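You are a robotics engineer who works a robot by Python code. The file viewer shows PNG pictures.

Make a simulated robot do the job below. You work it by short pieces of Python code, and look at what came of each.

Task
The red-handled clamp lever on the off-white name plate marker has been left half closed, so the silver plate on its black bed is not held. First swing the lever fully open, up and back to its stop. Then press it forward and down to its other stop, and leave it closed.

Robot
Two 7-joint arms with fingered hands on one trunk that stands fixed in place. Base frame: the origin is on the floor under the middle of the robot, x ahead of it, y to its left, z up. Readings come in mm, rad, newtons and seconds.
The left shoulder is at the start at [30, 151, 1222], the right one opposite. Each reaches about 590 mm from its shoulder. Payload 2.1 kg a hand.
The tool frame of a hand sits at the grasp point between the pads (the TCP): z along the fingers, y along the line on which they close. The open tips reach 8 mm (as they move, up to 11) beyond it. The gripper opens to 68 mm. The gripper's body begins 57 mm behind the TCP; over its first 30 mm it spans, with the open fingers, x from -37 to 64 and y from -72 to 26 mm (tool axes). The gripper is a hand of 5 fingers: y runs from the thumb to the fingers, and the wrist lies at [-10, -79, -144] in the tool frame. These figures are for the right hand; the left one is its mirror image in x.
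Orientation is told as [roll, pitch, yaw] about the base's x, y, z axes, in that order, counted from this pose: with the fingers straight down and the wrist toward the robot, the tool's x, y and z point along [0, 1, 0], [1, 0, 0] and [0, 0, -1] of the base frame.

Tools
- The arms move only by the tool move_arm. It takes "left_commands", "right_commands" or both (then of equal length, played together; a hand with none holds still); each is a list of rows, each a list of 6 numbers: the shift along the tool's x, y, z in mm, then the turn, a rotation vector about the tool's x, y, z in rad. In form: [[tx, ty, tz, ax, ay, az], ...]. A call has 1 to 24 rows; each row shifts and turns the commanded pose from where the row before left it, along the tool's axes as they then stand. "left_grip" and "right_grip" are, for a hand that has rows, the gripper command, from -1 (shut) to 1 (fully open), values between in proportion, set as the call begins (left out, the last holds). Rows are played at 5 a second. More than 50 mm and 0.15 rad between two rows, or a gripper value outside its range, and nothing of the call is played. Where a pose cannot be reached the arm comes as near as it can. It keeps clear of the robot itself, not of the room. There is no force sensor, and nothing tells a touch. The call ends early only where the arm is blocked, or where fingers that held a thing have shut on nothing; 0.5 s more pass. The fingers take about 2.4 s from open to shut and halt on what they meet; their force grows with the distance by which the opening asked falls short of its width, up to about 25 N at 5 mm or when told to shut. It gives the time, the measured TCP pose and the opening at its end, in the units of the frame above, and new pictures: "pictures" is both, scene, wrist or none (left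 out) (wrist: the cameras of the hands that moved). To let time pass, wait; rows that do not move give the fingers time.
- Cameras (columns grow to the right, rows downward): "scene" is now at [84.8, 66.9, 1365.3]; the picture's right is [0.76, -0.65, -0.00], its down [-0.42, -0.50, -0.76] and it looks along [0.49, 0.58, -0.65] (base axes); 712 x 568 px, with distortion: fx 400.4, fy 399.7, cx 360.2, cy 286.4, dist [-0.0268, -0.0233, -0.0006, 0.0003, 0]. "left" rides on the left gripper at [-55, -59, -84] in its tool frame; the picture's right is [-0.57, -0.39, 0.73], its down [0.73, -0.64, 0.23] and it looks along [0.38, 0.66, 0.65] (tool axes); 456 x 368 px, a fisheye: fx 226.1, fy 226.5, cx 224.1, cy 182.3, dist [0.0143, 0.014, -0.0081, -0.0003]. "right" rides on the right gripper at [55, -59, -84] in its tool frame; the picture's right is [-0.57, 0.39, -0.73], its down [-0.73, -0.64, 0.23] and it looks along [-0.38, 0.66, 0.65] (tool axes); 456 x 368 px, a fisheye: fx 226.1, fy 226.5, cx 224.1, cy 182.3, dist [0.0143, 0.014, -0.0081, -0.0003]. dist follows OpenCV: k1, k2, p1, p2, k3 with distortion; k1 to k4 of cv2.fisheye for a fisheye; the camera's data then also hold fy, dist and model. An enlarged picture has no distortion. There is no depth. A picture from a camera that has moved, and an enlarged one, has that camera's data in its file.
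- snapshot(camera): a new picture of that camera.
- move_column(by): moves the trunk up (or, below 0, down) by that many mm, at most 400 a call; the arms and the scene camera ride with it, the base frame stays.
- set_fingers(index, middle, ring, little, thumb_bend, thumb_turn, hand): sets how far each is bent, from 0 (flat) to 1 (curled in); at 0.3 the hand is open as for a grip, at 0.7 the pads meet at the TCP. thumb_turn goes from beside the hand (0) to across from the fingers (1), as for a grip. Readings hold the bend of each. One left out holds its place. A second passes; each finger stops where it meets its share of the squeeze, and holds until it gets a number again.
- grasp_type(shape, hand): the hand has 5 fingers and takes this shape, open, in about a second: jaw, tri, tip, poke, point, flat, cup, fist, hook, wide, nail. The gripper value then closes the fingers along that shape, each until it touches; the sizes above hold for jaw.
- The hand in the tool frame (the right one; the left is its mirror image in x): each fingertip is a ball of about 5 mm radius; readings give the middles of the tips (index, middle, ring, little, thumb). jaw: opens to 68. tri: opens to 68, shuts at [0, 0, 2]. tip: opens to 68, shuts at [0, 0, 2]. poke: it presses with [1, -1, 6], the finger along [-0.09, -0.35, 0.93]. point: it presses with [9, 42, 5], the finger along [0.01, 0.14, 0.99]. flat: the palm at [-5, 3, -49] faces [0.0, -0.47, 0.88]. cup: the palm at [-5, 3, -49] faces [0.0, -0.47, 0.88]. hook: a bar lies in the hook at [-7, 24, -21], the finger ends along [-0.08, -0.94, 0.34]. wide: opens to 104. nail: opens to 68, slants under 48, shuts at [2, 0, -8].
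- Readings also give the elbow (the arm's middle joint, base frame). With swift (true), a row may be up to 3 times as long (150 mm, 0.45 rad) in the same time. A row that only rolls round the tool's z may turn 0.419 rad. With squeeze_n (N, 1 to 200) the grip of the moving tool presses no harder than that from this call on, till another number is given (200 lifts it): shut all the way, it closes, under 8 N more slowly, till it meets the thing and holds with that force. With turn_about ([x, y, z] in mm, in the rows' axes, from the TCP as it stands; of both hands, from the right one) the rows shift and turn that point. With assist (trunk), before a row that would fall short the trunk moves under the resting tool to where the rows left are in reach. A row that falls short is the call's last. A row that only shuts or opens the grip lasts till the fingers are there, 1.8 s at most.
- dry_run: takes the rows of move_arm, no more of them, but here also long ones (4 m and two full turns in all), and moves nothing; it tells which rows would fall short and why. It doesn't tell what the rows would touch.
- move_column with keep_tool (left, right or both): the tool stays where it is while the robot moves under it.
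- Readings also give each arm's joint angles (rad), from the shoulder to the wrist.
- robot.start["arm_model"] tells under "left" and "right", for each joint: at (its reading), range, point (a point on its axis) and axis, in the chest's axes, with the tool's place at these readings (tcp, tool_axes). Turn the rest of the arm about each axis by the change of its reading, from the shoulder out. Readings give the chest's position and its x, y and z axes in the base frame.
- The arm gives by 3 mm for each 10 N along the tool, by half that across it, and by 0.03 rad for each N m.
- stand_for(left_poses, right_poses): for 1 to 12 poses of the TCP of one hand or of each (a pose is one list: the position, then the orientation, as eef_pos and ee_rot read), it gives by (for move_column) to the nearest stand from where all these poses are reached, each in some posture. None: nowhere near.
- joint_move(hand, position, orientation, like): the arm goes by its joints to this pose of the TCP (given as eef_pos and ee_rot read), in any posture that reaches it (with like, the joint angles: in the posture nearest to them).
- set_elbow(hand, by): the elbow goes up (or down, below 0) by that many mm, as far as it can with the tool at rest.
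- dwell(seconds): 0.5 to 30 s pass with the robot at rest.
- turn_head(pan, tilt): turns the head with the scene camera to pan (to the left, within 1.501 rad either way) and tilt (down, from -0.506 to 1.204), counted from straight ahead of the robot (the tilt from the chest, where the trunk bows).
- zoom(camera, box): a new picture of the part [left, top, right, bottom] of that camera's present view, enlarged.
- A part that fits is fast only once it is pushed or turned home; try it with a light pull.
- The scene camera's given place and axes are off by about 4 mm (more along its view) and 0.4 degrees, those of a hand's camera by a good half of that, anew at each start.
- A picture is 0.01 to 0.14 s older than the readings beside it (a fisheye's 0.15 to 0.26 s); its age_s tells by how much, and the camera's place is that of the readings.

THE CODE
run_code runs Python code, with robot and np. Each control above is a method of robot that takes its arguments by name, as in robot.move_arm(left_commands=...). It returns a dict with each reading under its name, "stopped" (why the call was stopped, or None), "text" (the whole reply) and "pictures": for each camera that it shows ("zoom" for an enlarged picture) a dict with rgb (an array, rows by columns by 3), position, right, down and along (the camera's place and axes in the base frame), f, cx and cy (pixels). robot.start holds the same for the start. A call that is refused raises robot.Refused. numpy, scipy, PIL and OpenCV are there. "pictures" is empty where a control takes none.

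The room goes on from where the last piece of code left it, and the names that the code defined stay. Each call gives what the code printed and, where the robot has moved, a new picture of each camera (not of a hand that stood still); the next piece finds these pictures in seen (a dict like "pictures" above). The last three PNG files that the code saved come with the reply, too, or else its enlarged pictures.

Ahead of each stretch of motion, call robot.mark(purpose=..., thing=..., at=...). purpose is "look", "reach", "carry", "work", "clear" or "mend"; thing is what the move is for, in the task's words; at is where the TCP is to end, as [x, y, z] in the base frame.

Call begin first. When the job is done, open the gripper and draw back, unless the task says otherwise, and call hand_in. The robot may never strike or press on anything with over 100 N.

Request:
begin()

```text
The code runs in /workdir/runs/start0.
time: 0.0
left_eef_pos: [418.6, 152.1, 1123.8]
left_ee_rot: [0.001, 0.0, 0.0]
left_grip_width: 67.5
left_shape: jaw
left_bend: [0.3, 0.3, 0.3, 0.3, 0.3, 0.97]
left_fingertips: [[-3.4, 38.4, 1.7], [6.8, 39.3, 2.6], [17.1, 38.9, 0.4], [28.1, 36.5, -12.1], [0.0, -39.5, 1.2]]
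left_joint angles: [1.065, 0.529, -0.503, 1.751, 0.648, -1.808, 0.539]
left_elbow: [208.9, 249.5, 1139.5]
right_eef_pos: [340.7, 64.1, 1236.4]
right_ee_rot: [0.0, 0.0, -0.003]
right_grip_width: 68.0
right_shape: jaw
right_bend: [0.3, 0.3, 0.3, 0.3, 0.3, 0.97]
right_fingertips: [[4.2, 38.1, 1.3], [-7.0, 39.1, 2.8], [-17.4, 38.7, -0.5], [-27.9, 36.7, -12.0], [-0.2, -39.1, 1.2]]
right_joint angles: [2.112, 0.063, -1.422, 1.482, -1.735, 1.695, -1.742]
right_elbow: [218.9, -141.0, 1331.0]
trunk travel left (down, up): [-461.0, 442.0]
chest position: [15.7, 2.3, 1222.9]
chest axes: [[0.9989, -0.0005, -0.0473], [0.0004, 1.0, -0.0013], [0.0473, 0.0013, 0.9989]]
head pan, tilt: [0.867, 0.709]
at 0 s; pictures: scene, right, left
```

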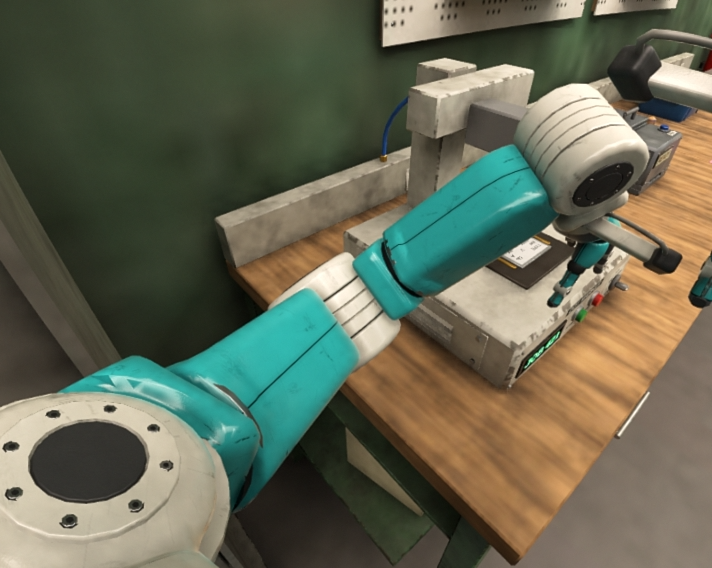

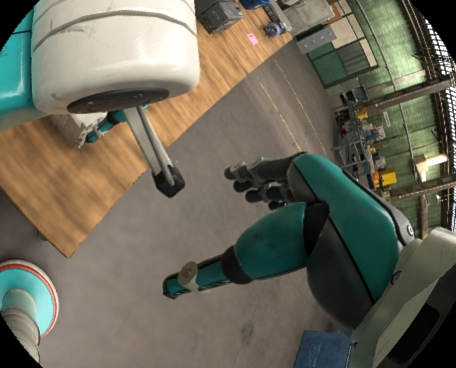

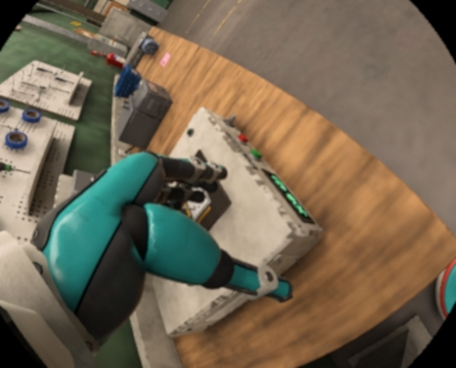

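```python
import json
print(robot.start.keys())
print(json.dumps(robot.start["arm_model"], default=lambda o: np.round(o,3).tolist()))
for k,v in robot.start["pictures"].items():
    print(k, {a:(np.round(b,3).tolist() if a not in('rgb','model') else getattr(b,'shape',b)) for a,b in v.items()})
robot.zoom(camera="scene", box=[440,160,680,360])
robot.zoom(camera="left", box=[130,120,290,260])
```

```text
dict_keys(['stopped', 'text', 'time', 'left_eef_pos', 'left_ee_rot', 'left_grip_width', 'left_shape', 'left_bend', 'left_fingertips', 'left_joint angles', 'left_elbow', 'right_eef_pos', 'right_ee_rot', 'right_grip_width', 'right_shape', 'right_bend', 'right_fingertips', 'right_joint angles', 'right_elbow', 'trunk travel left (down, up)', 'chest position', 'chest axes', 'head pan, tilt', 'pictures', 'arm_model'])
{"left": {"at": [1.06517, 0.52814, -0.50231, 1.74987, 0.64769, -1.80851, 0.53861], "range": [[-1.15192, 2.96706], [-0.40143, 2.56563], [-2.56563, 2.56563], [0.03491, 2.51327], [-2.86234, 2.86234], [-2.00713, 2.00713], [-3.00197, 3.00197]], "point": [[14.5, 90.1, 0.2], [14.5, 149.3, 0.3], [64.1, 182.3, -26.9], [196.0, 248.9, -73.7], [249.3, 227.4, -35.0], [316.3, 158.8, 63.1], [351.6, 158.9, 20.9]], "axis": [[0.0001, -1.0, -0.0013], [0.4805, -0.0011, 0.877], [-0.7575, -0.5044, 0.4144], [0.1561, -0.7563, -0.6353], [-0.4888, 0.4998, -0.715], [-0.3934, -0.8578, -0.3307], [-0.6417, -0.0014, 0.7669]], "slides": [false, false, false, false, false, false, false], "tcp": [402.7, 149.2, -76.6], "tool_axes": [[0.0, 1.0, 0.0018], [0.9987, 0.0, 0.0509], [0.0509, 0.0018, -0.9987]]}, "right": {"at": [2.1115, 0.06353, -1.42279, 1.48248, -1.73521, 1.69402, -1.74149], "range": [[-1.15192, 2.96706], [-0.40143, 2.56563], [-2.56563, 2.56563], [0.03491, 2.51327], [-2.86234, 2.86234], [-2.00713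, 2.00713], [-3.00197, 3.00197]], "point": [[14.5, -93.2, 0.0], [14.5, -152.4, -0.1], [70.4, -156.6, 33.8], [200.3, -141.4, 117.0], [225.3, -82.2, 142.9], [232.5, 51.8, 171.0], [267.8, 51.8, 128.8]], "axis": [[0.0001, -1.0, -0.0013], [0.5186, 0.0011, -0.855], [0.8533, -0.0642, 0.5175], [-0.521, -0.1482, 0.8406], [0.0526, 0.9774, 0.2049], [-0.7552, 0.1732, -0.6322], [0.6419, 0.0005, -0.7668]], "slides": [false, false, false, false, false, false, false], "tcp": [319.0, 61.9, 31.4], "tool_axes": [[0.0022, 1.0, 0.0026], [0.9987, -0.0024, 0.0512], [0.0512, 0.0025, -0.9987]]}}
scene {'position': [84.8, 66.9, 1365.3], 'right': [0.762, -0.647, -0.003], 'down': [-0.424, -0.497, -0.757], 'along': [0.489, 0.578, -0.653], 'f': 400.4, 'cx': 360.2, 'cy': 286.4, 'fy': 399.7, 'dist': [-0.027, -0.023, -0.001, 0.0, 0.0], 'model': 'radial', 'age_s': 0.097, 'rgb': (568, 712, 3)}
right {'position': [283.4, 119.4, 1320.8], 'right': [0.386, -0.566, 0.728], 'down': [-0.642, -0.732, -0.229], 'along': [0.663, -0.379, -0.646], 'f': 226.1, 'cx': 224.1, 'cy': 182.3, 'fy': 226.5, 'dist': [0.014, 0.014, -0.008, -0.0], 'model': 'fisheye', 'age_s': 0.193, 'rgb': (368, 456, 3)}
left {'position': [360.0, 98.3, 1208.7], 'right': [-0.388, -0.565, -0.728], 'down': [-0.639, 0.734, -0.229], 'along': [0.664, 0.376, -0.646], 'f': 226.1, 'cx': 224.1, 'cy': 182.3, 'fy': 226.5, 'dist': [0.014, 0.014, -0.008, -0.0], 'model': 'fisheye', 'age_s': 0.238, 'rgb': (368, 456, 3)}
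at 0 s; pictures: 002_zoom.png, 003_zoom.png
```

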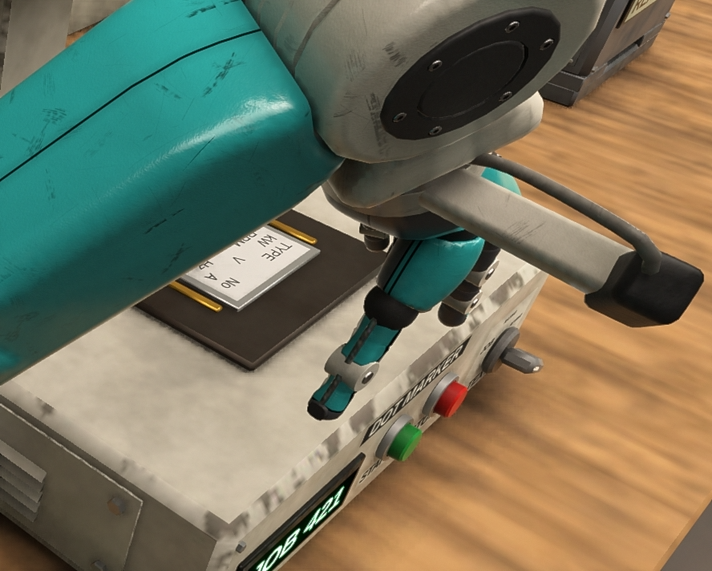

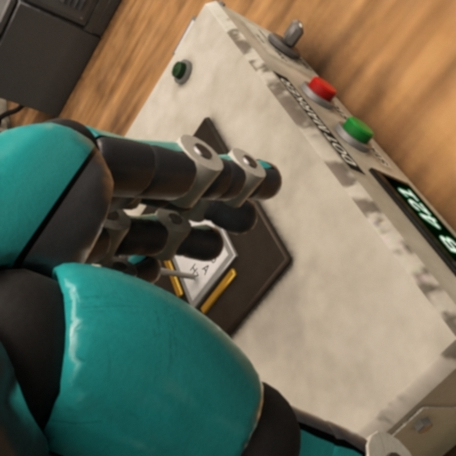

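```python
import cv2
from PIL import Image
from scipy.spatial.transform import Rotation as Rot
def Rc(p): return np.array([p['right'],p['down'],p['along']],float).T
def K(p): return np.array([[p['f'],0,p['cx']],[0,p.get('fy',p['f']),p['cy']],[0,0,1]],float)
def ray(p,uv):
    a=np.array([[uv]],float)
    m=p.get('model')
    if m=='fisheye': n=cv2.fisheye.undistortPoints(a,K(p),np.array(p['dist'],float))[0,0]
    elif p.get('dist') is not None: n=cv2.undistortPoints(a,K(p),np.array(p['dist'],float))[0,0]
    else: n=np.array([(uv[0]-p['cx'])/p['f'],(uv[1]-p['cy'])/p.get('fy',p['f'])])
    d=Rc(p)@np.array([n[0],n[1],1]); return np.array(p['position'],float),d/np.linalg.norm(d)
def proj(p,X):
    X=np.atleast_2d(np.array(X,float)); c=(X-np.array(p['position']))@Rc(p)
    m=p.get('model')
    if m=='fisheye': return cv2.fisheye.projectPoints(c[None],np.zeros(3),np.zeros(3),K(p),np.array(p['dist'],float))[0][0]
    d=np.array(p['dist'],float) if p.get('dist') is not None else np.zeros(5)
    return cv2.projectPoints(c,np.zeros(3),np.zeros(3),K(p),d)[0][:,0]
def tri(*obs):
    A=np.zeros((3,3));b=np.zeros(3);rs=[]
    for p,uv in obs:
        o,d=ray(p,uv);M=np.eye(3)-np.outer(d,d);A+=M;b+=M@o;rs.append((o,M))
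    X=np.linalg.solve(A,b)
    return X.round(1),[round(float(np.linalg.norm(M@(X-o))),1) for o,M in rs]
def onz(p,uv,z):
    o,d=ray(p,uv);return (o+d*(z-o[2])/d[2]).round(1)
S0=robot.start['pictures']['scene'];L0=robot.start['pictures']['left'];R0=robot.start['pictures']['right']
zs=robot.zoom(camera="scene", box=[440,160,680,360])['pictures']['zoom']
zl=robot.zoom(camera="left", box=[130,120,290,260])['pictures']['zoom']
print({a:(b if a!='rgb' else b.shape) for a,b in zl.items()})
print('green',tri((zs,(405,443)),(zl,(358,130))))
print('red',tri((zs,(452,399)),(zl,(323,87))))
print('bed corner',tri((zs,(251,366)),(zl,(292,260))))
print('plate corner',tri((zs,(238,308)),(zl,(236,256))))
print('table corner',tri((S0,(516,563)),(R0,(68,256))))
print('box corner',tri((S0,(516,346)),(L0,(306,235))))
```

```text
{'position': array([ 360. ,   98.3, 1208.7]), 'right': array([-0.3882, -0.565 , -0.7281]), 'down': array([-0.6388,  0.7345, -0.2294]), 'along': array([ 0.6642,  0.3761, -0.646 ]), 'f': 592.0, 'cx': 271.4, 'cy': 204.4, 'age_s': 0.238, 'rgb': (456, 456, 3)}
green (array([627.3, 177.1, 927.7]), [0.7, 0.7])
red (array([673.4, 174.6, 934.4]), [1.4, 1.4])
bed corner (array([565.5, 247.6, 970.2]), [2.6, 2.6])
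plate corner (array([601.8, 280.3, 972.8]), [2.1, 2.1])
table corner (array([311.8,  49.6, 814.9]), [1.2, 1.2])
box corner (array([443.4, 184.5, 981.8]), [7.3, 7.3])
at 0 s; pictures: 004_zoom.png, 005_zoom.png
```

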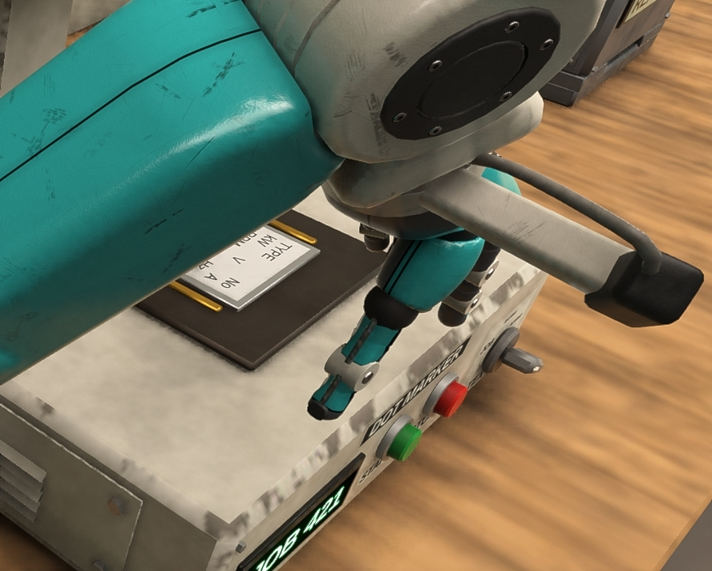

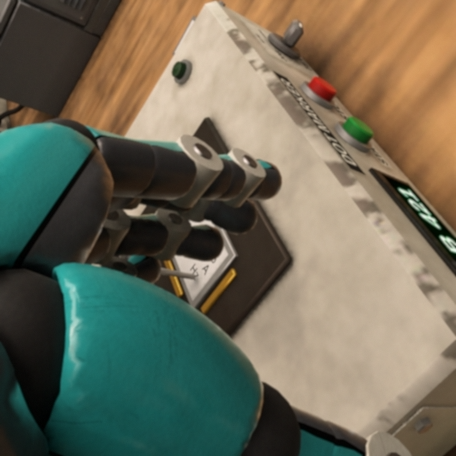

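```python
a=robot.zoom(camera="scene", box=[320,40,680,400])['pictures']['zoom']
b=robot.zoom(camera="left", box=[40,120,330,360])['pictures']['zoom']
c=robot.zoom(camera="right", box=[0,60,180,210])['pictures']['zoom']
for uv in [(345,232),(516,346),(625,255),(430,290),(480,265),(420,210)]:
    print(uv,onz(S0,uv,963))
for uv in [(168,332),(306,235),(205,108),(150,275),(225,285),(220,240)]:
    print(uv,onz(L0,uv,963))
```

```text
(345, 232) [463.2 557.3 963. ]
(516, 346) [463.7 198.3 963. ]
(625, 255) [784.9 190.6 963. ]
(430, 290) [461.  347.7 963. ]
(480, 265) [570.1 336.4 963. ]
(420, 210) [625.5 522.9 963. ]
(168, 332) [470.9 549.1 963. ]
(306, 235) [449.2 183.3 963. ]
(205, 108) [806.4 183.9 963. ]
(150, 275) [620.7 556.6 963. ]
(225, 285) [473.9 334.2 963. ]
(220, 240) [539.3 303.3 963. ]
at 0 s; pictures: 006_zoom.png, 007_zoom.png, 008_zoom.png
```

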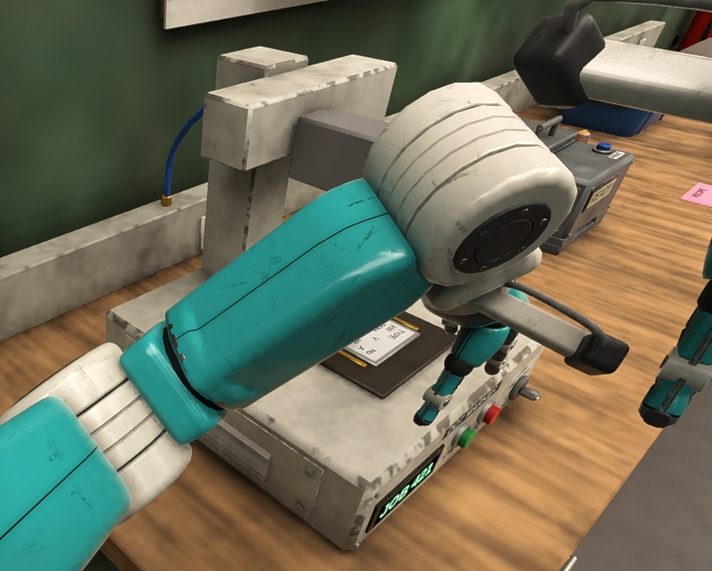

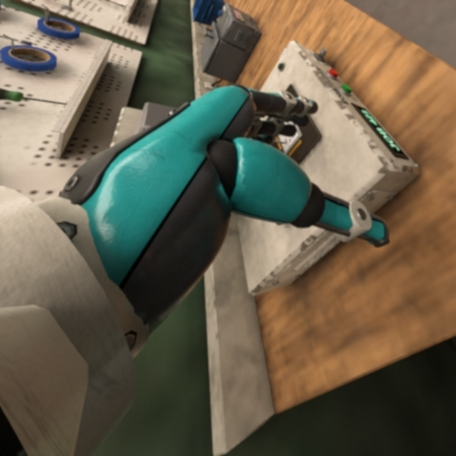

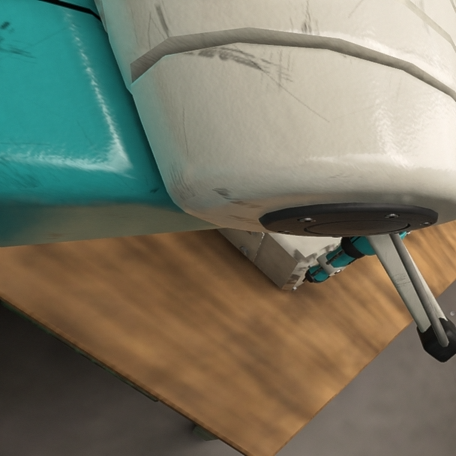

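```python
R0m=np.array([[0,1,0],[1,0,0],[0,0,-1]],float).T
def Rof(rpy): return Rot.from_euler('xyz',rpy).as_matrix()@R0m
def rpyof(R): return Rot.from_matrix(R@R0m.T).as_euler('xyz')
for P in [(520,330,1040),(560,330,1020),(620,380,1020),(700,330,1020)]:
  for rpy in [(0,0,0),(0,-0.5,0.3),(0,-0.9,0.3)]:
    try:
        r=robot.stand_for(left_poses=[list(P)+list(rpy)])
        print(P,rpy,r['text'])
    except Exception as e: print(P,rpy,e)
```

```text
(520, 330, 1040) (0, 0, 0) by: None
(520, 330, 1040) (0, -0.5, 0.3) by: -100.0
(520, 330, 1040) (0, -0.9, 0.3) by: -200.0
(560, 330, 1020) (0, 0, 0) by: None
(560, 330, 1020) (0, -0.5, 0.3) by: None
(560, 330, 1020) (0, -0.9, 0.3) by: -200.0
(620, 380, 1020) (0, 0, 0) by: None
(620, 380, 1020) (0, -0.5, 0.3) by: None
(620, 380, 1020) (0, -0.9, 0.3) by: None
(700, 330, 1020) (0, 0, 0) by: None
(700, 330, 1020) (0, -0.5, 0.3) by: None
(700, 330, 1020) (0, -0.9, 0.3) by: None
at 0 s; pictures: scene
```

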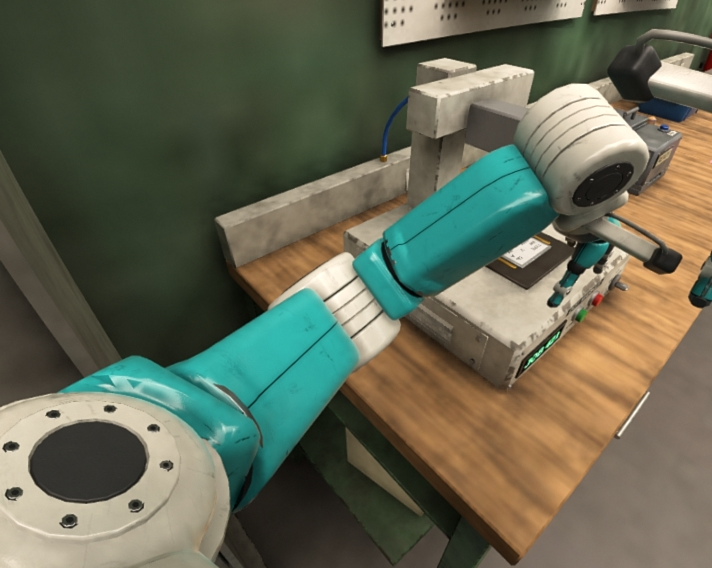

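```python
state=dict(robot.start)
def upd(r):
    global state
    state=r; return r
def cur(): return np.array(state['left_eef_pos'],float),Rof(state['left_ee_rot'])
def rows_between(p0,Ra,p1,Rb,step=25,ang=0.1,n=None):
    p0=np.array(p0,float);p1=np.array(p1,float)
    rv=Rot.from_matrix(Ra.T@Rb).as_rotvec()
    if n is None: n=max(1,int(np.ceil(np.linalg.norm(p1-p0)/step)),int(np.ceil(np.linalg.norm(rv)/ang)))
    rows=[];R=Ra
    for i in range(n):
        rows.append(list(R.T@(p1-p0)/n)+list(rv/n)); R=R@Rot.from_rotvec(rv/n).as_matrix()
    return [[float(x) for x in r] for r in rows]
p,R=cur()
for P,rpy in [((430,170,1075),(0,-0.9,0.15)),((440,190,1075),(0,-0.9,0.25)),((440,160,1075),(0,-0.8,0.1))]:
    Rt=Rof(rpy)
    print(robot.dry_run(left_commands=rows_between(p,R,P,Rt))['text'])
    w=np.array(P)+Rt@np.array([10,-79,-144])
    print('wrist',w.round(),proj(S0,[w,P,np.array(P)+Rt@np.array([0,39,0])]).round())
print(proj(S0,[(520,350,970),(520,350,1060),(560,330,1000),(480,330,1000)]).round())
```

```text
every row is in reach
left fingertips at the last pose, as now bent (base frame): [[454.0, 169.0, 1105.0], [454.0, 180.0, 1105.0], [450.0, 190.0, 1107.0], [438.0, 199.0, 1113.0], [405.0, 165.0, 1045.0]]
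wrist [ 268.  156. 1103.] [[466. 384.]
 [548. 307.]
 [566. 274.]]
every row is in reach
left fingertips at the last pose, as now bent (base frame): [[464.0, 191.0, 1105.0], [463.0, 202.0, 1105.0], [458.0, 212.0, 1107.0], [445.0, 219.0, 1113.0], [416.0, 183.0, 1045.0]]
wrist [ 281.  160. 1103.] [[472. 373.]
 [536. 294.]
 [551. 260.]]
every row is in reach
left fingertips at the last pose, as now bent (base frame): [[467.0, 158.0, 1102.0], [467.0, 169.0, 1102.0], [464.0, 179.0, 1104.0], [453.0, 188.0, 1111.0], [412.0, 156.0, 1048.0]]
wrist [ 281.  154. 1119.] [[482. 364.]
 [561. 308.]
 [581. 276.]]
[[455. 270.]
 [464. 221.]
 [484. 251.]
 [451. 271.]]
at 0 s; pictures: scene
```

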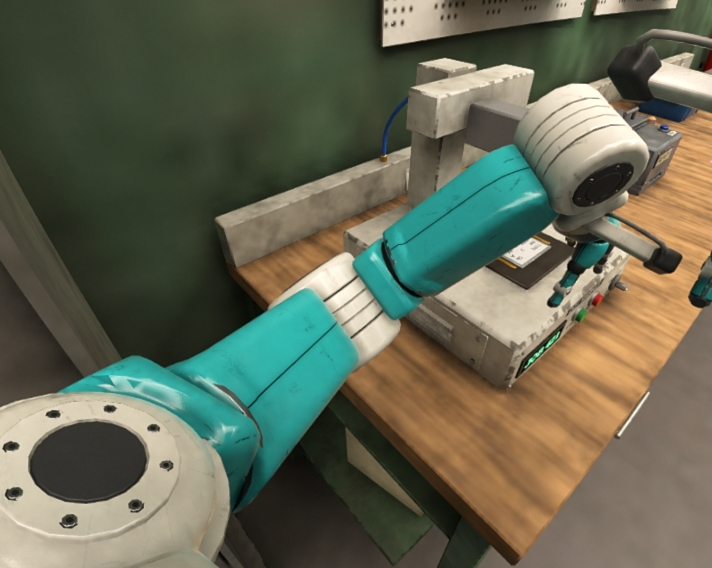

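```python
p,R=cur()
P=(440,190,1075);Rt=Rof((0,-0.85,0.5))
rows=rows_between(p,R,P,Rt)
d=robot.dry_run(left_commands=rows);print(d['text'])
if 'every row' in d['text']:
    robot.mark(purpose="reach",thing="red-handled clamp lever",at=list(P))
    r=upd(robot.move_arm(left_commands=rows));print(r['text'])
```

```text
every row is in reach
left fingertips at the last pose, as now bent (base frame): [[464.0, 198.0, 1104.0], [460.0, 208.0, 1104.0], [452.0, 217.0, 1106.0], [439.0, 221.0, 1112.0], [417.0, 177.0, 1047.0]]
time: 3.0
left_eef_pos: [439.9, 189.5, 1076.6]
left_ee_rot: [-0.001, -0.846, 0.499]
left_grip_width: 67.5
left_shape: jaw
left_bend: [0.3, 0.3, 0.3, 0.3, 0.3, 0.97]
left_fingertips: [[-3.4, 38.4, 1.7], [6.8, 39.3, 2.6], [17.1, 38.9, 0.4], [27.9, 37.4, -12.6], [0.0, -39.5, 1.2]]
left_joint angles: [0.576, 0.565, -0.714, 1.92, -0.614, -1.375, 1.216]
left_elbow: [144.4, 254.2, 1066.0]
right_eef_pos: [340.6, 64.5, 1236.5]
right_ee_rot: [-0.002, 0.001, -0.003]
right_grip_width: 68.0
right_shape: jaw
right_bend: [0.3, 0.3, 0.3, 0.3, 0.3, 0.97]
right_fingertips: [[4.2, 38.1, 1.3], [-7.0, 39.1, 2.8], [-17.4, 38.7, -0.5], [-27.9, 36.7, -12.0], [-0.2, -39.1, 1.2]]
right_joint angles: [2.112, 0.061, -1.424, 1.477, -1.735, 1.695, -1.745]
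right_elbow: [219.8, -137.2, 1329.9]
left joints allow a turn about the tool's z of: [5.061, -2.967]
trunk travel left (down, up): [-461.0, 442.0]
chest position: [15.2, 2.3, 1222.9]
chest axes: [[0.9989, -0.0001, -0.0469], [0.0, 1.0, -0.0012], [0.0469, 0.0012, 0.9989]]
head pan, tilt: [0.867, 0.709]
at 3 s; pictures: scene, left
```

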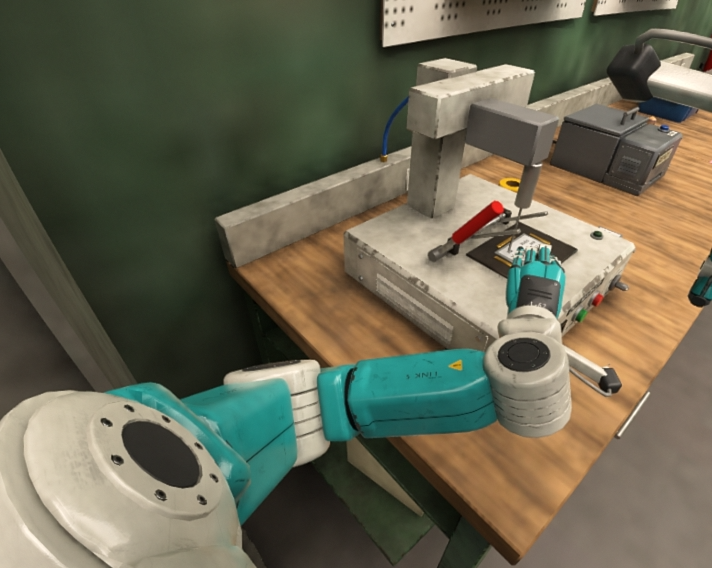

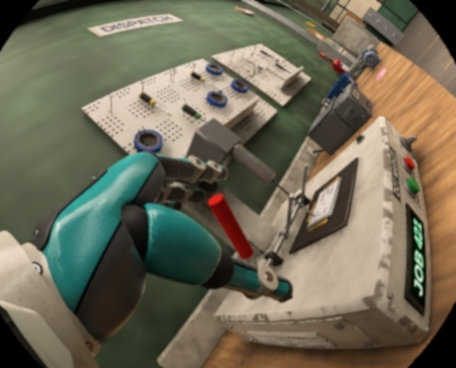

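```python
S1=seen['scene'];L1=seen['left']
zs1=robot.zoom(camera="scene", box=[415,170,565,290])['pictures']['zoom']
zl1=robot.zoom(camera="left", box=[190,160,340,310])['pictures']['zoom']
zs1b=robot.zoom(camera="scene", box=[415,195,515,275])['pictures']['zoom']
```

```text
at 3 s; pictures: 029_zoom.png, 030_zoom.png, 031_zoom.png
```

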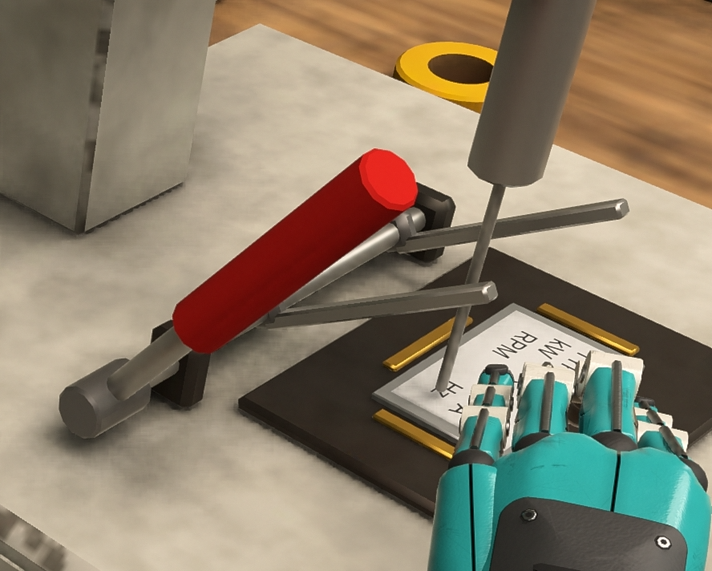

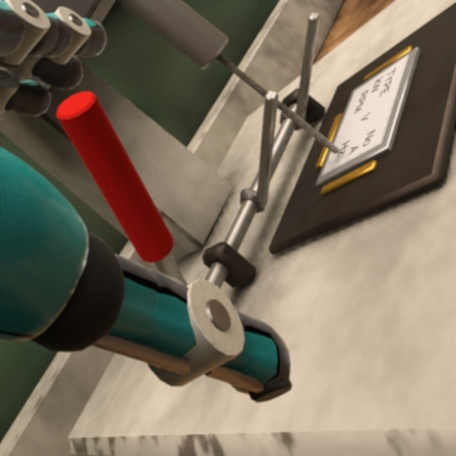

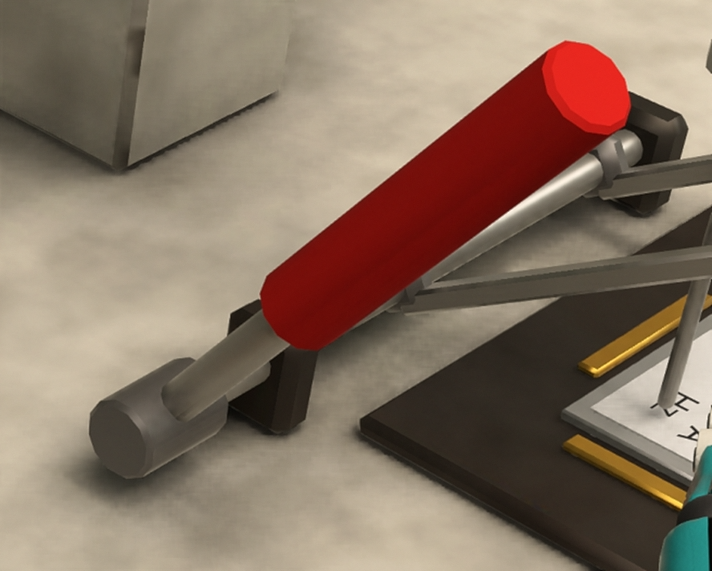

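```python
zl1b=robot.zoom(camera="left", box=[195,180,275,260])['pictures']['zoom']
zl1c=robot.zoom(camera="left", box=[240,190,330,280])['pictures']['zoom']
print('tip',tri((zs1,(388,180)),(zl1,(77,105))))
print('finger1 tip',tri((zs1,(491,291)),(zl1,(272,95))))
print('finger2 tip',tri((zs1,(623,208)),(zl1,(314,17))))
print('finger1 collar',tri((zs1,(270,315)),(zl1,(252,199))))
print('bed corner',tri((zs1,(239,400)),(zl1,(270,247))))
print('plate corner',tri((zs1,(373,393)),(zl1,(317,183))))
print('plate corner2',tri((zs1,(513,304)),(zl1,(350,88))))
print('stylus tip',tri((zs1,(441,389)),(zl1,(338,151))))
print('stylus top',tri((zs1,(501,180)),(zl1,(217,55))))
print('red base',tri((zs1,(198,326)),(zl1,(155,247))))
```

```text
tip (array([ 524.7,  306.4, 1100.3]), [0.2, 0.2])
finger1 tip (array([ 615.5,  309.9, 1023.4]), [0.2, 0.2])
finger2 tip (array([ 698.4,  310.2, 1023.2]), [0.3, 0.3])
finger1 collar (array([608.2, 384.6, 980.2]), [0.8, 0.8])
bed corner (array([578.5, 371.6, 962.9]), [1.0, 1.0])
plate corner (array([612.7, 339.6, 966.9]), [0.3, 0.3])
plate corner2 (array([696.8, 336.5, 971. ]), [0.7, 0.7])
stylus tip (array([627. , 322.4, 971. ]), [0.2, 0.2])
stylus top (array([ 622.6,  319.9, 1058.8]), [0.9, 0.9])
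red base (array([ 523.6,  358.8, 1024.7]), [0.0, 0.0])
at 3 s; pictures: 032_zoom.png, 033_zoom.png
```

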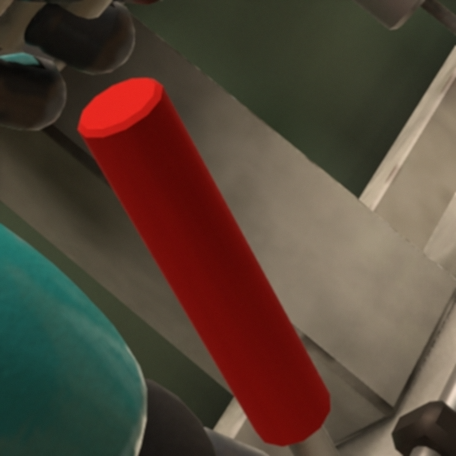

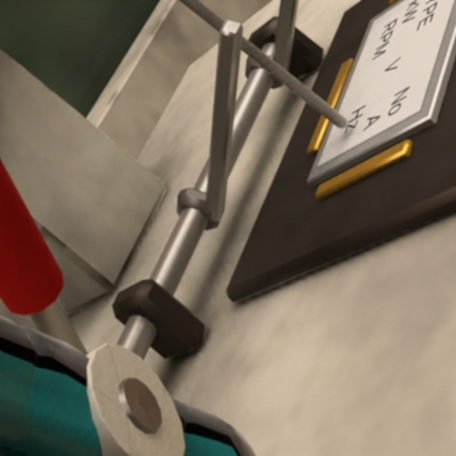

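```python
def plane(p,a,b):
    o,d1=ray(p,a);_,d2=ray(p,b);n=np.cross(d1,d2);n/=np.linalg.norm(n);return n,n@o
def line(pl1,pl2,x=525):
    d=np.cross(pl1[0],pl2[0]);d/=np.linalg.norm(d)
    X=np.linalg.solve(np.array([pl1[0],pl2[0],[1,0,0]]),[pl1[1],pl2[1],x]);return X.round(1),(d*np.sign(d[0])).round(3)
print('shaft',line(plane(zs1b,(116,438),(628,147)),plane(zl1c,(135,338),(262,75))))
print('collar1',tri((zs1b,(408,291)),(zl1c,(198,207))))
print('collar2',tri((zs1b,(610,163)),(zl1c,(266,68))))
print('tip',tri((zs1b,(586,87)),(zl1b,(121,103))))
def onx(p,uv,x):
    o,d=ray(p,uv);return (o+d*(x-o[0])/d[0]).round(1)
print('hub mid',onx(zs1b,(160,416),524),'hub face',onx(zs1b,(116,438),511), 'stem',onx(zs1b,(185,398),524),onx(zs1b,(275,331),524))
print('bed edges',onz(zs1,(239,400),963),onz(zs1,(490,249),963),onz(zs1,(432,512),963))
# diameter
print('dia',np.linalg.norm(np.array([524.7,306.4,1100.3])-zs1b['position'])*np.arccos(ray(zs1b,(556,48))[1]@ray(zs1b,(617,129))[1]))
print('column',onz(zs1,(82,232),957),onz(zs1,(187,180),957),onz(S1,(408,205),957))
print('box',[onz(S1,uv,957) for uv in [(345,231),(634,245),(472,175)]])
print('beam', tri((S1,(436,98)),(S0,(436,98))) if 0 else '')
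for x in (520,550,580): print(x,[onx(S1,uv,x) for uv in [(436,99),(434,139),(409,90),(407,128)]])
robot.zoom(camera="scene", box=[380,40,600,260]);
robot.zoom(camera="left", box=[140,100,290,250]);
```

```text
shaft (array([525. , 392.5, 977.4]), array([ 1.   , -0.003, -0.   ]))
collar1 (array([608.6, 385.1, 979.9]), [0.5, 0.5])
collar2 (array([696.5, 389.1, 978.7]), [1.0, 1.0])
tip (array([ 524.8,  306.3, 1100.8]), [0.6, 0.6])
hub mid [524.  390.9 978.4] hub face [511.  392.7 977.4] stem [524.  384.8 986.9] [ 524.   364.1 1016.1]
bed edges [576.8 371.2 963. ] [736.6 370.7 963. ] [575.3 288.6 963. ]
dia 18.887380809895408
column [629. 493. 957.] [696.  492.5 957. ] [629.4 560.1 957. ]
box [array([470.5, 567.7, 957. ]), array([840.2, 195. , 957. ]), array([843. , 562.6, 957. ])]
beam 
520 [array([ 520. ,  427.4, 1210.8]), array([ 520. ,  423. , 1158.7]), array([ 520. ,  477. , 1212.2]), array([ 520. ,  475.7, 1160. ])]
550 [array([ 550. ,  452.2, 1200.2]), array([ 550. ,  447.6, 1144.5]), array([ 550. ,  505.2, 1201.6]), array([ 550. ,  503.8, 1145.9])]
580 [array([ 580. ,  477. , 1189.6]), array([ 580. ,  472.1, 1130.3]), array([ 580. ,  533.4, 1191.1]), array([ 580. ,  532. , 1131.7])]
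at 3 s; pictures: 034_zoom.png, 035_zoom.png
```

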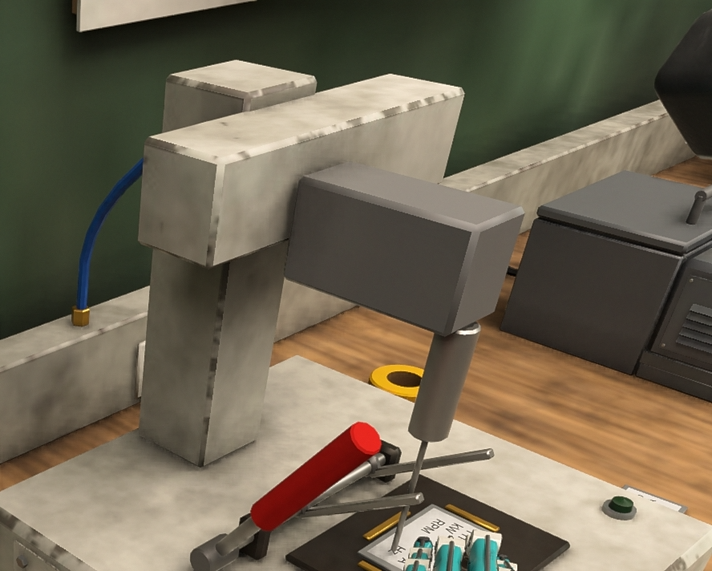

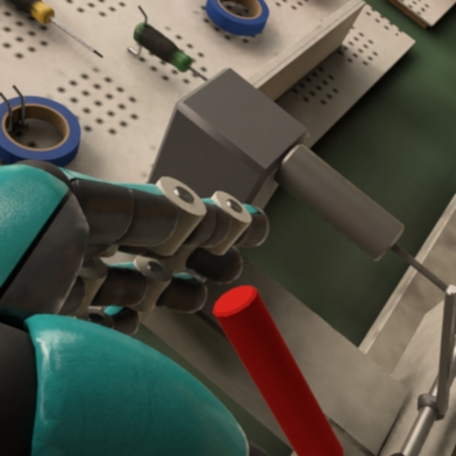

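```python
a=onx(zs1,(278,319),615.5);b=onx(zs1,(491,291),615.5);print(a,b,np.degrees(np.arctan2(b[2]-a[2],a[1]-b[1])))
a=onx(zs1,(408,243),698.4);b=onx(zs1,(623,208),698.4);print(a,b,np.degrees(np.arctan2(b[2]-a[2],a[1]-b[1])))
H=np.array([524.5,391.5,977.7])
def U(th): th=np.radians(th);return np.array([0,-np.cos(th),np.sin(th)])
def T(th): th=np.radians(th);return np.array([0,np.sin(th),np.cos(th)])
def gpose(th,phi=10,r=126,back=0):
    f=np.radians(phi);ex=np.array([1.,0,0])
    z=np.cos(f)*ex-np.sin(f)*T(th);y=np.cos(f)*T(th)+np.sin(f)*ex
    R=np.array([np.cross(y,z),y,z]).T
    return H+r*U(th)-back*z,R
def pl(pR): return [float(v) for v in list(pR[0])+list(rpyof(pR[1]))]
for phi in (0,10,15,20):
  for mx in (100,110,120):
    print(phi,mx,robot.stand_for(left_poses=[pl(gpose(t,phi)) for t in (12,25,40,55,75,90,mx)])['text'])
for t in (20,55,90,110):
    p,R=gpose(t);print(t,p.round(),rpyof(R).round(2),(p+R@np.array([10,-79,-144])).round())
print(onz(S1,(516,563),815),onx(S1,(505,388),470),onx(S1,(347,276),470))
```

```text
[615.5 385.9 973.9] [ 615.5  309.8 1023.6] 33.14807296232026
[698.4 386.1 973.8] [ 698.4  309.9 1023.5] 33.1136355346678
0 100 by: -200.0
0 110 by: -200.0
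0 120 by: None
10 100 by: -200.0
10 110 by: None
10 120 by: None
15 100 by: -200.0
15 110 by: None
15 120 by: None
20 100 by: -200.0
20 110 by: None
20 120 by: None
20 [ 524.  273. 1021.] [-1.13 -1.18  1.09] [369. 264. 968.]
55 [ 524.  319. 1081.] [-1.45 -0.6   1.36] [ 369.  282. 1042.]
90 [ 524.  392. 1104.] [-1.57  0.    1.4 ] [ 369.  339. 1094.]
110 [ 524.  435. 1096.] [-1.63  0.34  1.39] [ 369.  382. 1105.]
[310.9  50.9 815. ] [470.  193.7 868.1] [470.  565.2 850.4]
at 3 s; pictures: scene
```

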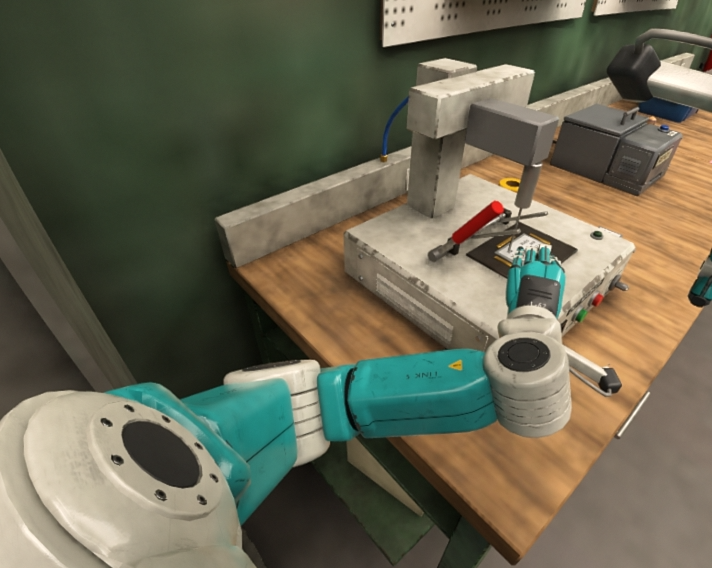

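```python
from scipy.optimize import least_squares
AM=robot.start['arm_model']['left']
q0=np.array(AM['at']);pts=np.array(AM['point'],float);axs=np.array(AM['axis'],float);rng=np.array(AM['range'])
def fk(q,cp,cR):
    R=np.eye(3);t=np.zeros(3);J=[]
    for i in range(7):
        J.append(cp+cR@(R@pts[i]+t))
        Ri=Rot.from_rotvec(axs[i]/np.linalg.norm(axs[i])*(q[i]-q0[i])).as_matrix()
        t=t+R@(pts[i]-Ri@pts[i]);R=R@Ri
    return cp+cR@(R@np.array(AM['tcp'])+t),cR@R@np.array(AM['tool_axes']).T,np.array(J)
cp=np.array(state['chest position'],float);cR=np.array(state['chest axes']).T
q=np.array(state['left_joint angles'])
p,R,J=fk(q,cp,cR);print(p.round(1),rpyof(R).round(3),J.round())
p,R,J=fk(q,cp,cR.T);print(p.round(1),rpyof(R).round(3))
def ik(p,R,qi,cp):
    def f(q):
        a,b,_=fk(q,cp,cR);return np.r_[(a-p),200*Rot.from_matrix(R.T@b).as_rotvec(),1.0*(q-qi)]
    s=least_squares(f,np.clip(qi,rng[:,0]+.03,rng[:,1]-.03),bounds=(rng[:,0]+.02,rng[:,1]-.02));return s.x,np.linalg.norm(s.fun[:6])
for dz in (-100,-150,-200):
  for phi in (3,10):
    print('dz',dz,'phi',phi);qi=q.copy()
    for t in (55,90,100,110,120,55,20):
        qi,e=ik(*gpose(t,phi),qi if t!=55 else q,cp+[0,0,dz]);print('  ',t,qi.round(2),round(e,1),fk(qi,cp+[0,0,dz],cR)[2][3].round())
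```

```text
[ 435.   188.4 1079. ] [-0.002 -0.848  0.499] [[  30.   92. 1222.]
 [  30.  152. 1222.]
 [  58.  187. 1175.]
 [ 145.  254. 1066.]
 [ 203.  217. 1070.]
 [ 289.  121. 1115.]
 [ 338.  147. 1111.]]
[ 446.6  188.8 1119.4] [-0.074 -0.931  0.555]
dz -100 phi 3
   55 [ 0.83  0.63 -0.46  1.19 -1.07 -0.61  2.73] 0.0 [ 175.  272. 1009.]
   90 [ 1.01  0.74 -0.42  1.08 -0.27 -0.62  2.55] 0.0 [ 182.  290. 1045.]
   100 [ 1.08  0.75 -0.41  0.96 -0.05 -0.6   2.49] 0.0 [ 185.  293. 1057.]
   110 [ 1.17  0.75 -0.4   0.79  0.17 -0.56  2.39] 0.0 [ 191.  292. 1071.]
   120 [ 1.32  0.7  -0.37  0.49  0.42 -0.49  2.16] 0.0 [ 202.  286. 1095.]
   55 [ 0.83  0.63 -0.46  1.19 -1.07 -0.61  2.73] 0.0 [ 175.  272. 1009.]
   20 [ 0.9   0.66 -0.99  0.97 -1.57 -0.88  2.98] 6.0 [ 179.  270. 1012.]
dz -100 phi 10
   55 [ 0.75  0.35  0.13  1.23 -0.57 -0.21  1.73] 0.0 [182. 229. 984.]
   90 [ 0.95  0.52  0.11  1.06  0.03 -0.47  1.75] 0.0 [ 193.  262. 1026.]
   100 [ 1.03  0.56  0.12  0.93  0.18 -0.5   1.75] 0.0 [ 197.  270. 1042.]
   110 [ 1.14  0.59  0.14  0.74  0.34 -0.5   1.69] 0.0 [ 201.  276. 1062.]
   120 [ 1.39  0.62  0.19  0.29  0.54 -0.41  1.44] 0.2 [ 206.  282. 1108.]
   55 [ 0.75  0.35  0.13  1.23 -0.57 -0.21  1.73] 0.0 [182. 229. 984.]
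   20 [ 0.7   0.13  0.38  1.04 -0.71  0.38  1.03] 0.0 [180. 189. 966.]
dz -150 phi 3
   55 [ 0.86  0.51 -0.17  1.28 -0.83 -0.49  2.21] 0.0 [187. 254. 959.]
   90 [ 1.09  0.58 -0.09  1.08 -0.18 -0.67  2.07] 0.0 [ 202.  269. 1003.]
   100 [ 1.18  0.59 -0.06  0.95 -0.05 -0.69  2.05] 0.0 [ 206.  272. 1019.]
   110 [ 1.29  0.6  -0.02  0.76  0.07 -0.68  2.01] 0.0 [ 209.  274. 1039.]
   120 [ 1.5   0.61  0.01  0.4   0.16 -0.59  1.92] 0.0 [ 211.  276. 1077.]
   55 [ 0.86  0.51 -0.17  1.28 -0.83 -0.49  2.21] 0.0 [187. 254. 959.]
   20 [ 0.86  0.67 -0.7   1.12 -1.64 -0.66  2.85] 0.0 [174. 275. 962.]
dz -150 phi 10
   55 [ 0.85  0.53 -0.11  1.31 -0.44 -0.41  1.83] 0.0 [185. 260. 960.]
   90 [ 1.09  0.6  -0.03  1.06  0.09 -0.6   1.82] 0.0 [ 199.  275. 1004.]
   100 [ 1.17  0.62 -0.    0.92  0.21 -0.61  1.8 ] 0.0 [ 202.  278. 1020.]
   110 [ 1.29  0.63  0.02  0.72  0.33 -0.61  1.75] 0.0 [ 205.  280. 1040.]
   120 [ 1.56  0.63  0.07  0.25  0.45 -0.49  1.56] 0.9 [ 206.  282. 1088.]
   55 [ 0.85  0.53 -0.11  1.31 -0.44 -0.41  1.83] 0.0 [185. 260. 960.]
   20 [ 0.71  0.24  0.2   1.23 -0.76  0.13  1.25] 0.0 [179. 208. 921.]
dz -200 phi 3
   55 [ 0.99  0.52 -0.18  1.3  -0.58 -0.55  1.94] 0.0 [200. 256. 931.]
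   90 [ 1.28  0.53 -0.04  1.01 -0.15 -0.74  1.89] 0.0 [217. 261. 984.]
   100 [ 1.38  0.54  0.    0.85 -0.07 -0.75  1.89] 0.0 [ 218.  263. 1004.]
   110 [ 1.53  0.55  0.04  0.6  -0.02 -0.72  1.89] 0.0 [ 217.  267. 1032.]
   120 [ 1.73  0.58  0.05  0.24  0.01 -0.62  1.89] 6.1 [ 208.  272. 1069.]
   55 [ 0.99  0.52 -0.18  1.3  -0.58 -0.55  1.94] 0.0 [200. 256. 931.]
   20 [ 0.8   0.17  0.27  1.25 -0.87  0.14  1.26] 0.0 [195. 195. 884.]
dz -200 phi 10
   55 [ 1.01  0.6  -0.2   1.31 -0.25 -0.53  1.71] 0.0 [195. 270. 938.]
   90 [ 1.28  0.6  -0.07  0.99  0.12 -0.69  1.73] 0.0 [209. 273. 986.]
   100 [ 1.38  0.6  -0.04  0.82  0.2  -0.69  1.73] 0.0 [ 211.  275. 1006.]
   110 [ 1.54  0.61 -0.01  0.55  0.27 -0.65  1.69] 0.0 [ 211.  276. 1034.]
   120 [ 1.71  0.63  0.01  0.24  0.33 -0.58  1.66] 7.2 [ 203.  280. 1064.]
   55 [ 1.01  0.6  -0.2   1.31 -0.25 -0.53  1.71] 0.0 [195. 270. 938.]
   20 [ 0.78  0.44 -0.06  1.33 -0.7  -0.12  1.44] 0.0 [181. 243. 892.]
at 3 s; pictures: none, as the robot has not moved
```

```python
PHI=7
p,R=cur()
Pg,Rg=gpose(55.2,PHI,126,back=50)
rows=rows_between(p,R,Pg,Rg,step=25,ang=0.11)
d=robot.dry_run(left_commands=rows);print(len(rows),d['text'])
if 'every row' in d['text']:
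    robot.mark(purpose="reach",thing="red-handled clamp lever",at=[float(v) for v in Pg])
    r=upd(robot.move_arm(left_commands=rows,left_grip=0.5));print(r['text'])
print(Pg,rpyof(Rg))
```

```text
10 every row is in reach
left fingertips at the last pose, as now bent (base frame): [[480.0, 352.0, 1110.0], [481.0, 359.0, 1101.0], [478.0, 366.0, 1092.0], [465.0, 371.0, 1084.0], [469.0, 292.0, 1063.0]]
time: 6.4
left_eef_pos: [473.2, 326.9, 1083.9]
left_ee_rot: [-1.49, -0.601, 1.423]
left_grip_width: 50.7
left_shape: jaw
left_bend: [0.4, 0.4, 0.4, 0.4, 0.4, 0.99]
left_fingertips: [[-3.9, 30.1, 3.1], [7.5, 30.6, 3.0], [17.9, 30.0, 0.3], [29.1, 31.2, -8.7], [-0.2, -30.7, 2.1]]
left_joint angles: [0.478, 0.065, 0.541, 1.328, -0.812, 0.166, 1.696]
left_elbow: [142.1, 176.1, 1037.0]
right_eef_pos: [340.4, 64.4, 1236.7]
right_ee_rot: [-0.002, 0.001, -0.003]
right_grip_width: 68.0
right_shape: jaw
right_bend: [0.3, 0.3, 0.3, 0.3, 0.3, 0.97]
right_fingertips: [[4.2, 38.1, 1.3], [-7.0, 39.1, 2.8], [-17.4, 38.7, -0.5], [-27.9, 36.7, -12.0], [-0.2, -39.1, 1.2]]
right_joint angles: [2.112, 0.061, -1.424, 1.478, -1.735, 1.693, -1.744]
right_elbow: [219.8, -137.2, 1329.9]
left joints allow a turn about the tool's z of: [1.222, -3.665]
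trunk travel left (down, up): [-461.0, 442.0]
chest position: [14.5, 1.9, 1223.0]
chest axes: [[0.9989, -0.0001, -0.0468], [0.0, 1.0, -0.0013], [0.0468, 0.0013, 0.9989]]
head pan, tilt: [0.867, 0.709]
[ 474.87269242  324.59373622 1084.64242474] [-1.48629662 -0.60220329  1.42236831]
at 6 s; pictures: scene, left
```

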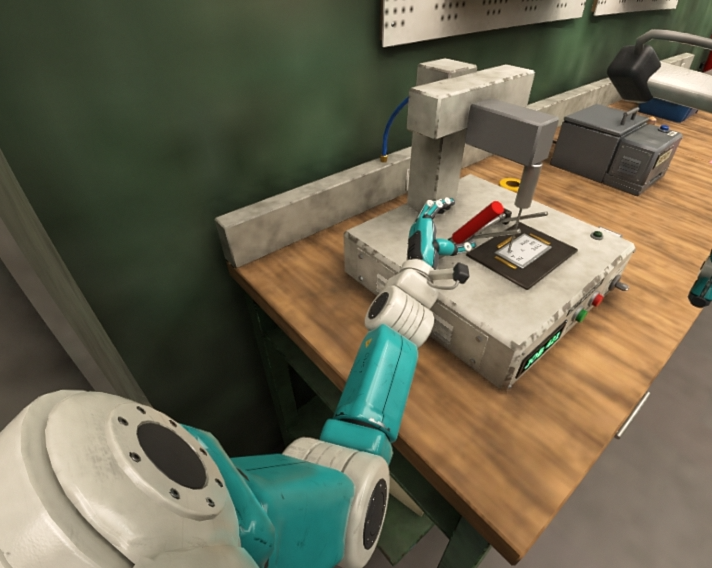

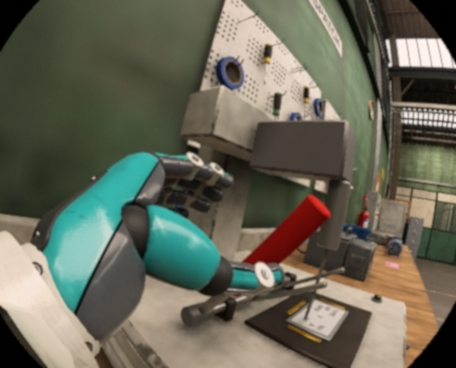

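```python
S2=seen['scene'];L2=seen['left']
zl2a=robot.zoom(camera="left", box=[170,180,350,360])['pictures']['zoom']
zl2b=robot.zoom(camera="left", box=[170,60,360,250])['pictures']['zoom']
zs2=robot.zoom(camera="scene", box=[400,170,580,310])['pictures']['zoom']
print(proj(zl2a,[H+149.5*U(55.2),H+[-13,0,0],(615.5,309.9,1023.4),(698.4,310.2,1023.2)]).round(1))
```

```text
[[303.9  51.7]
 [ 55.3 273.3]
 [332.5 211.2]
 [370.9 183.5]]
at 6 s; pictures: 052_zoom.png, 053_zoom.png, 054_zoom.png
```

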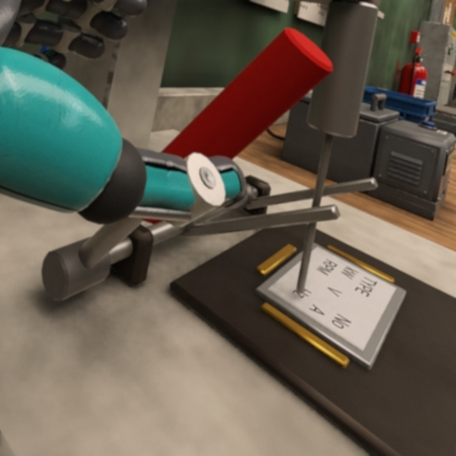

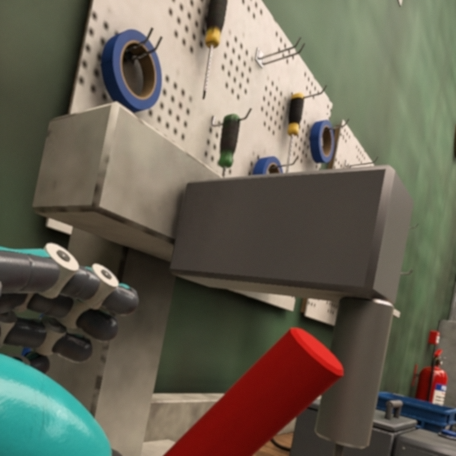

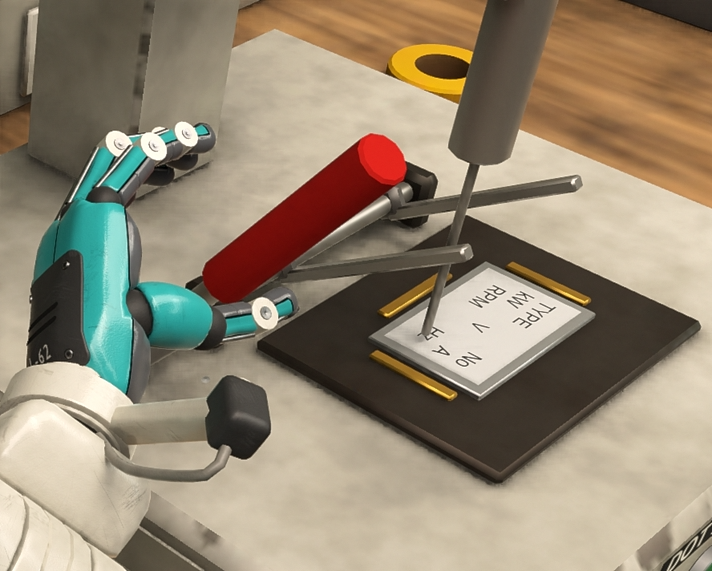

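```python
print('tip',tri((zs1b,(586,87)),(zl1b,(121,103)),(zl2a,(309,49))), tri((zl1b,(121,103)),(zl2a,(309,49))))
print('hubface',tri((zs1b,(116,438)),(zl2a,(53,276))))
zb=robot.zoom(camera="scene", box=[380,40,600,260])['pictures']['zoom']
print('beam low corner',tri((zb,(212,266)),(zl2b,(97,209))))
print('head corner',tri((zb,(449,334)),(zl2b,(368,295))))
robot.mark(purpose="reach",thing="red-handled clamp lever",at=[float(v) for v in Pg])
r=upd(robot.move_column(by=-140,keep_tool="left"));print(r['text'])
```

```text
tip (array([ 524. ,  305.2, 1101.3]), [1.1, 0.5, 0.7]) (array([ 524.2,  304.6, 1101.4]), [0.3, 0.3])
hubface (array([514., 395., 974.]), [0.5, 0.5])
beam low corner (array([ 536.9,  433.2, 1152.7]), [0.1, 0.1])
head corner (array([ 604.3,  315.7, 1131.6]), [0.7, 0.7])
time: 9.2
left_eef_pos: [472.0, 325.6, 1084.4]
left_ee_rot: [-1.488, -0.601, 1.423]
left_grip_width: 50.7
left_shape: jaw
left_bend: [0.4, 0.4, 0.4, 0.4, 0.4, 0.99]
left_fingertips: [[-3.9, 30.1, 3.1], [7.5, 30.6, 3.0], [17.9, 30.0, 0.3], [29.1, 31.2, -8.7], [-0.2, -30.7, 2.1]]
left_joint angles: [0.565, 0.588, 0.086, 1.77, -0.358, -0.579, 1.772]
left_elbow: [142.3, 276.4, 934.4]
right_eef_pos: [340.2, 64.4, 1095.9]
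right_ee_rot: [-0.002, 0.001, -0.003]
right_grip_width: 68.0
right_shape: jaw
right_bend: [0.3, 0.3, 0.3, 0.3, 0.3, 0.97]
right_fingertips: [[4.2, 38.1, 1.3], [-7.0, 39.1, 2.8], [-17.4, 38.7, -0.5], [-27.9, 36.7, -12.0], [-0.2, -39.1, 1.2]]
right_joint angles: [2.185, 0.079, -1.428, 1.546, -1.705, 1.702, -1.688]
right_elbow: [231.5, -141.1, 1192.6]
trunk travel left (down, up): [-321.0, 582.0]
chest position: [26.7, 1.8, 1084.3]
chest axes: [[0.995, -0.0002, -0.1003], [0.0, 1.0, -0.0017], [0.1003, 0.0017, 0.995]]
head pan, tilt: [0.867, 0.709]
at 9 s; pictures: scene, right, 055_zoom.png
```

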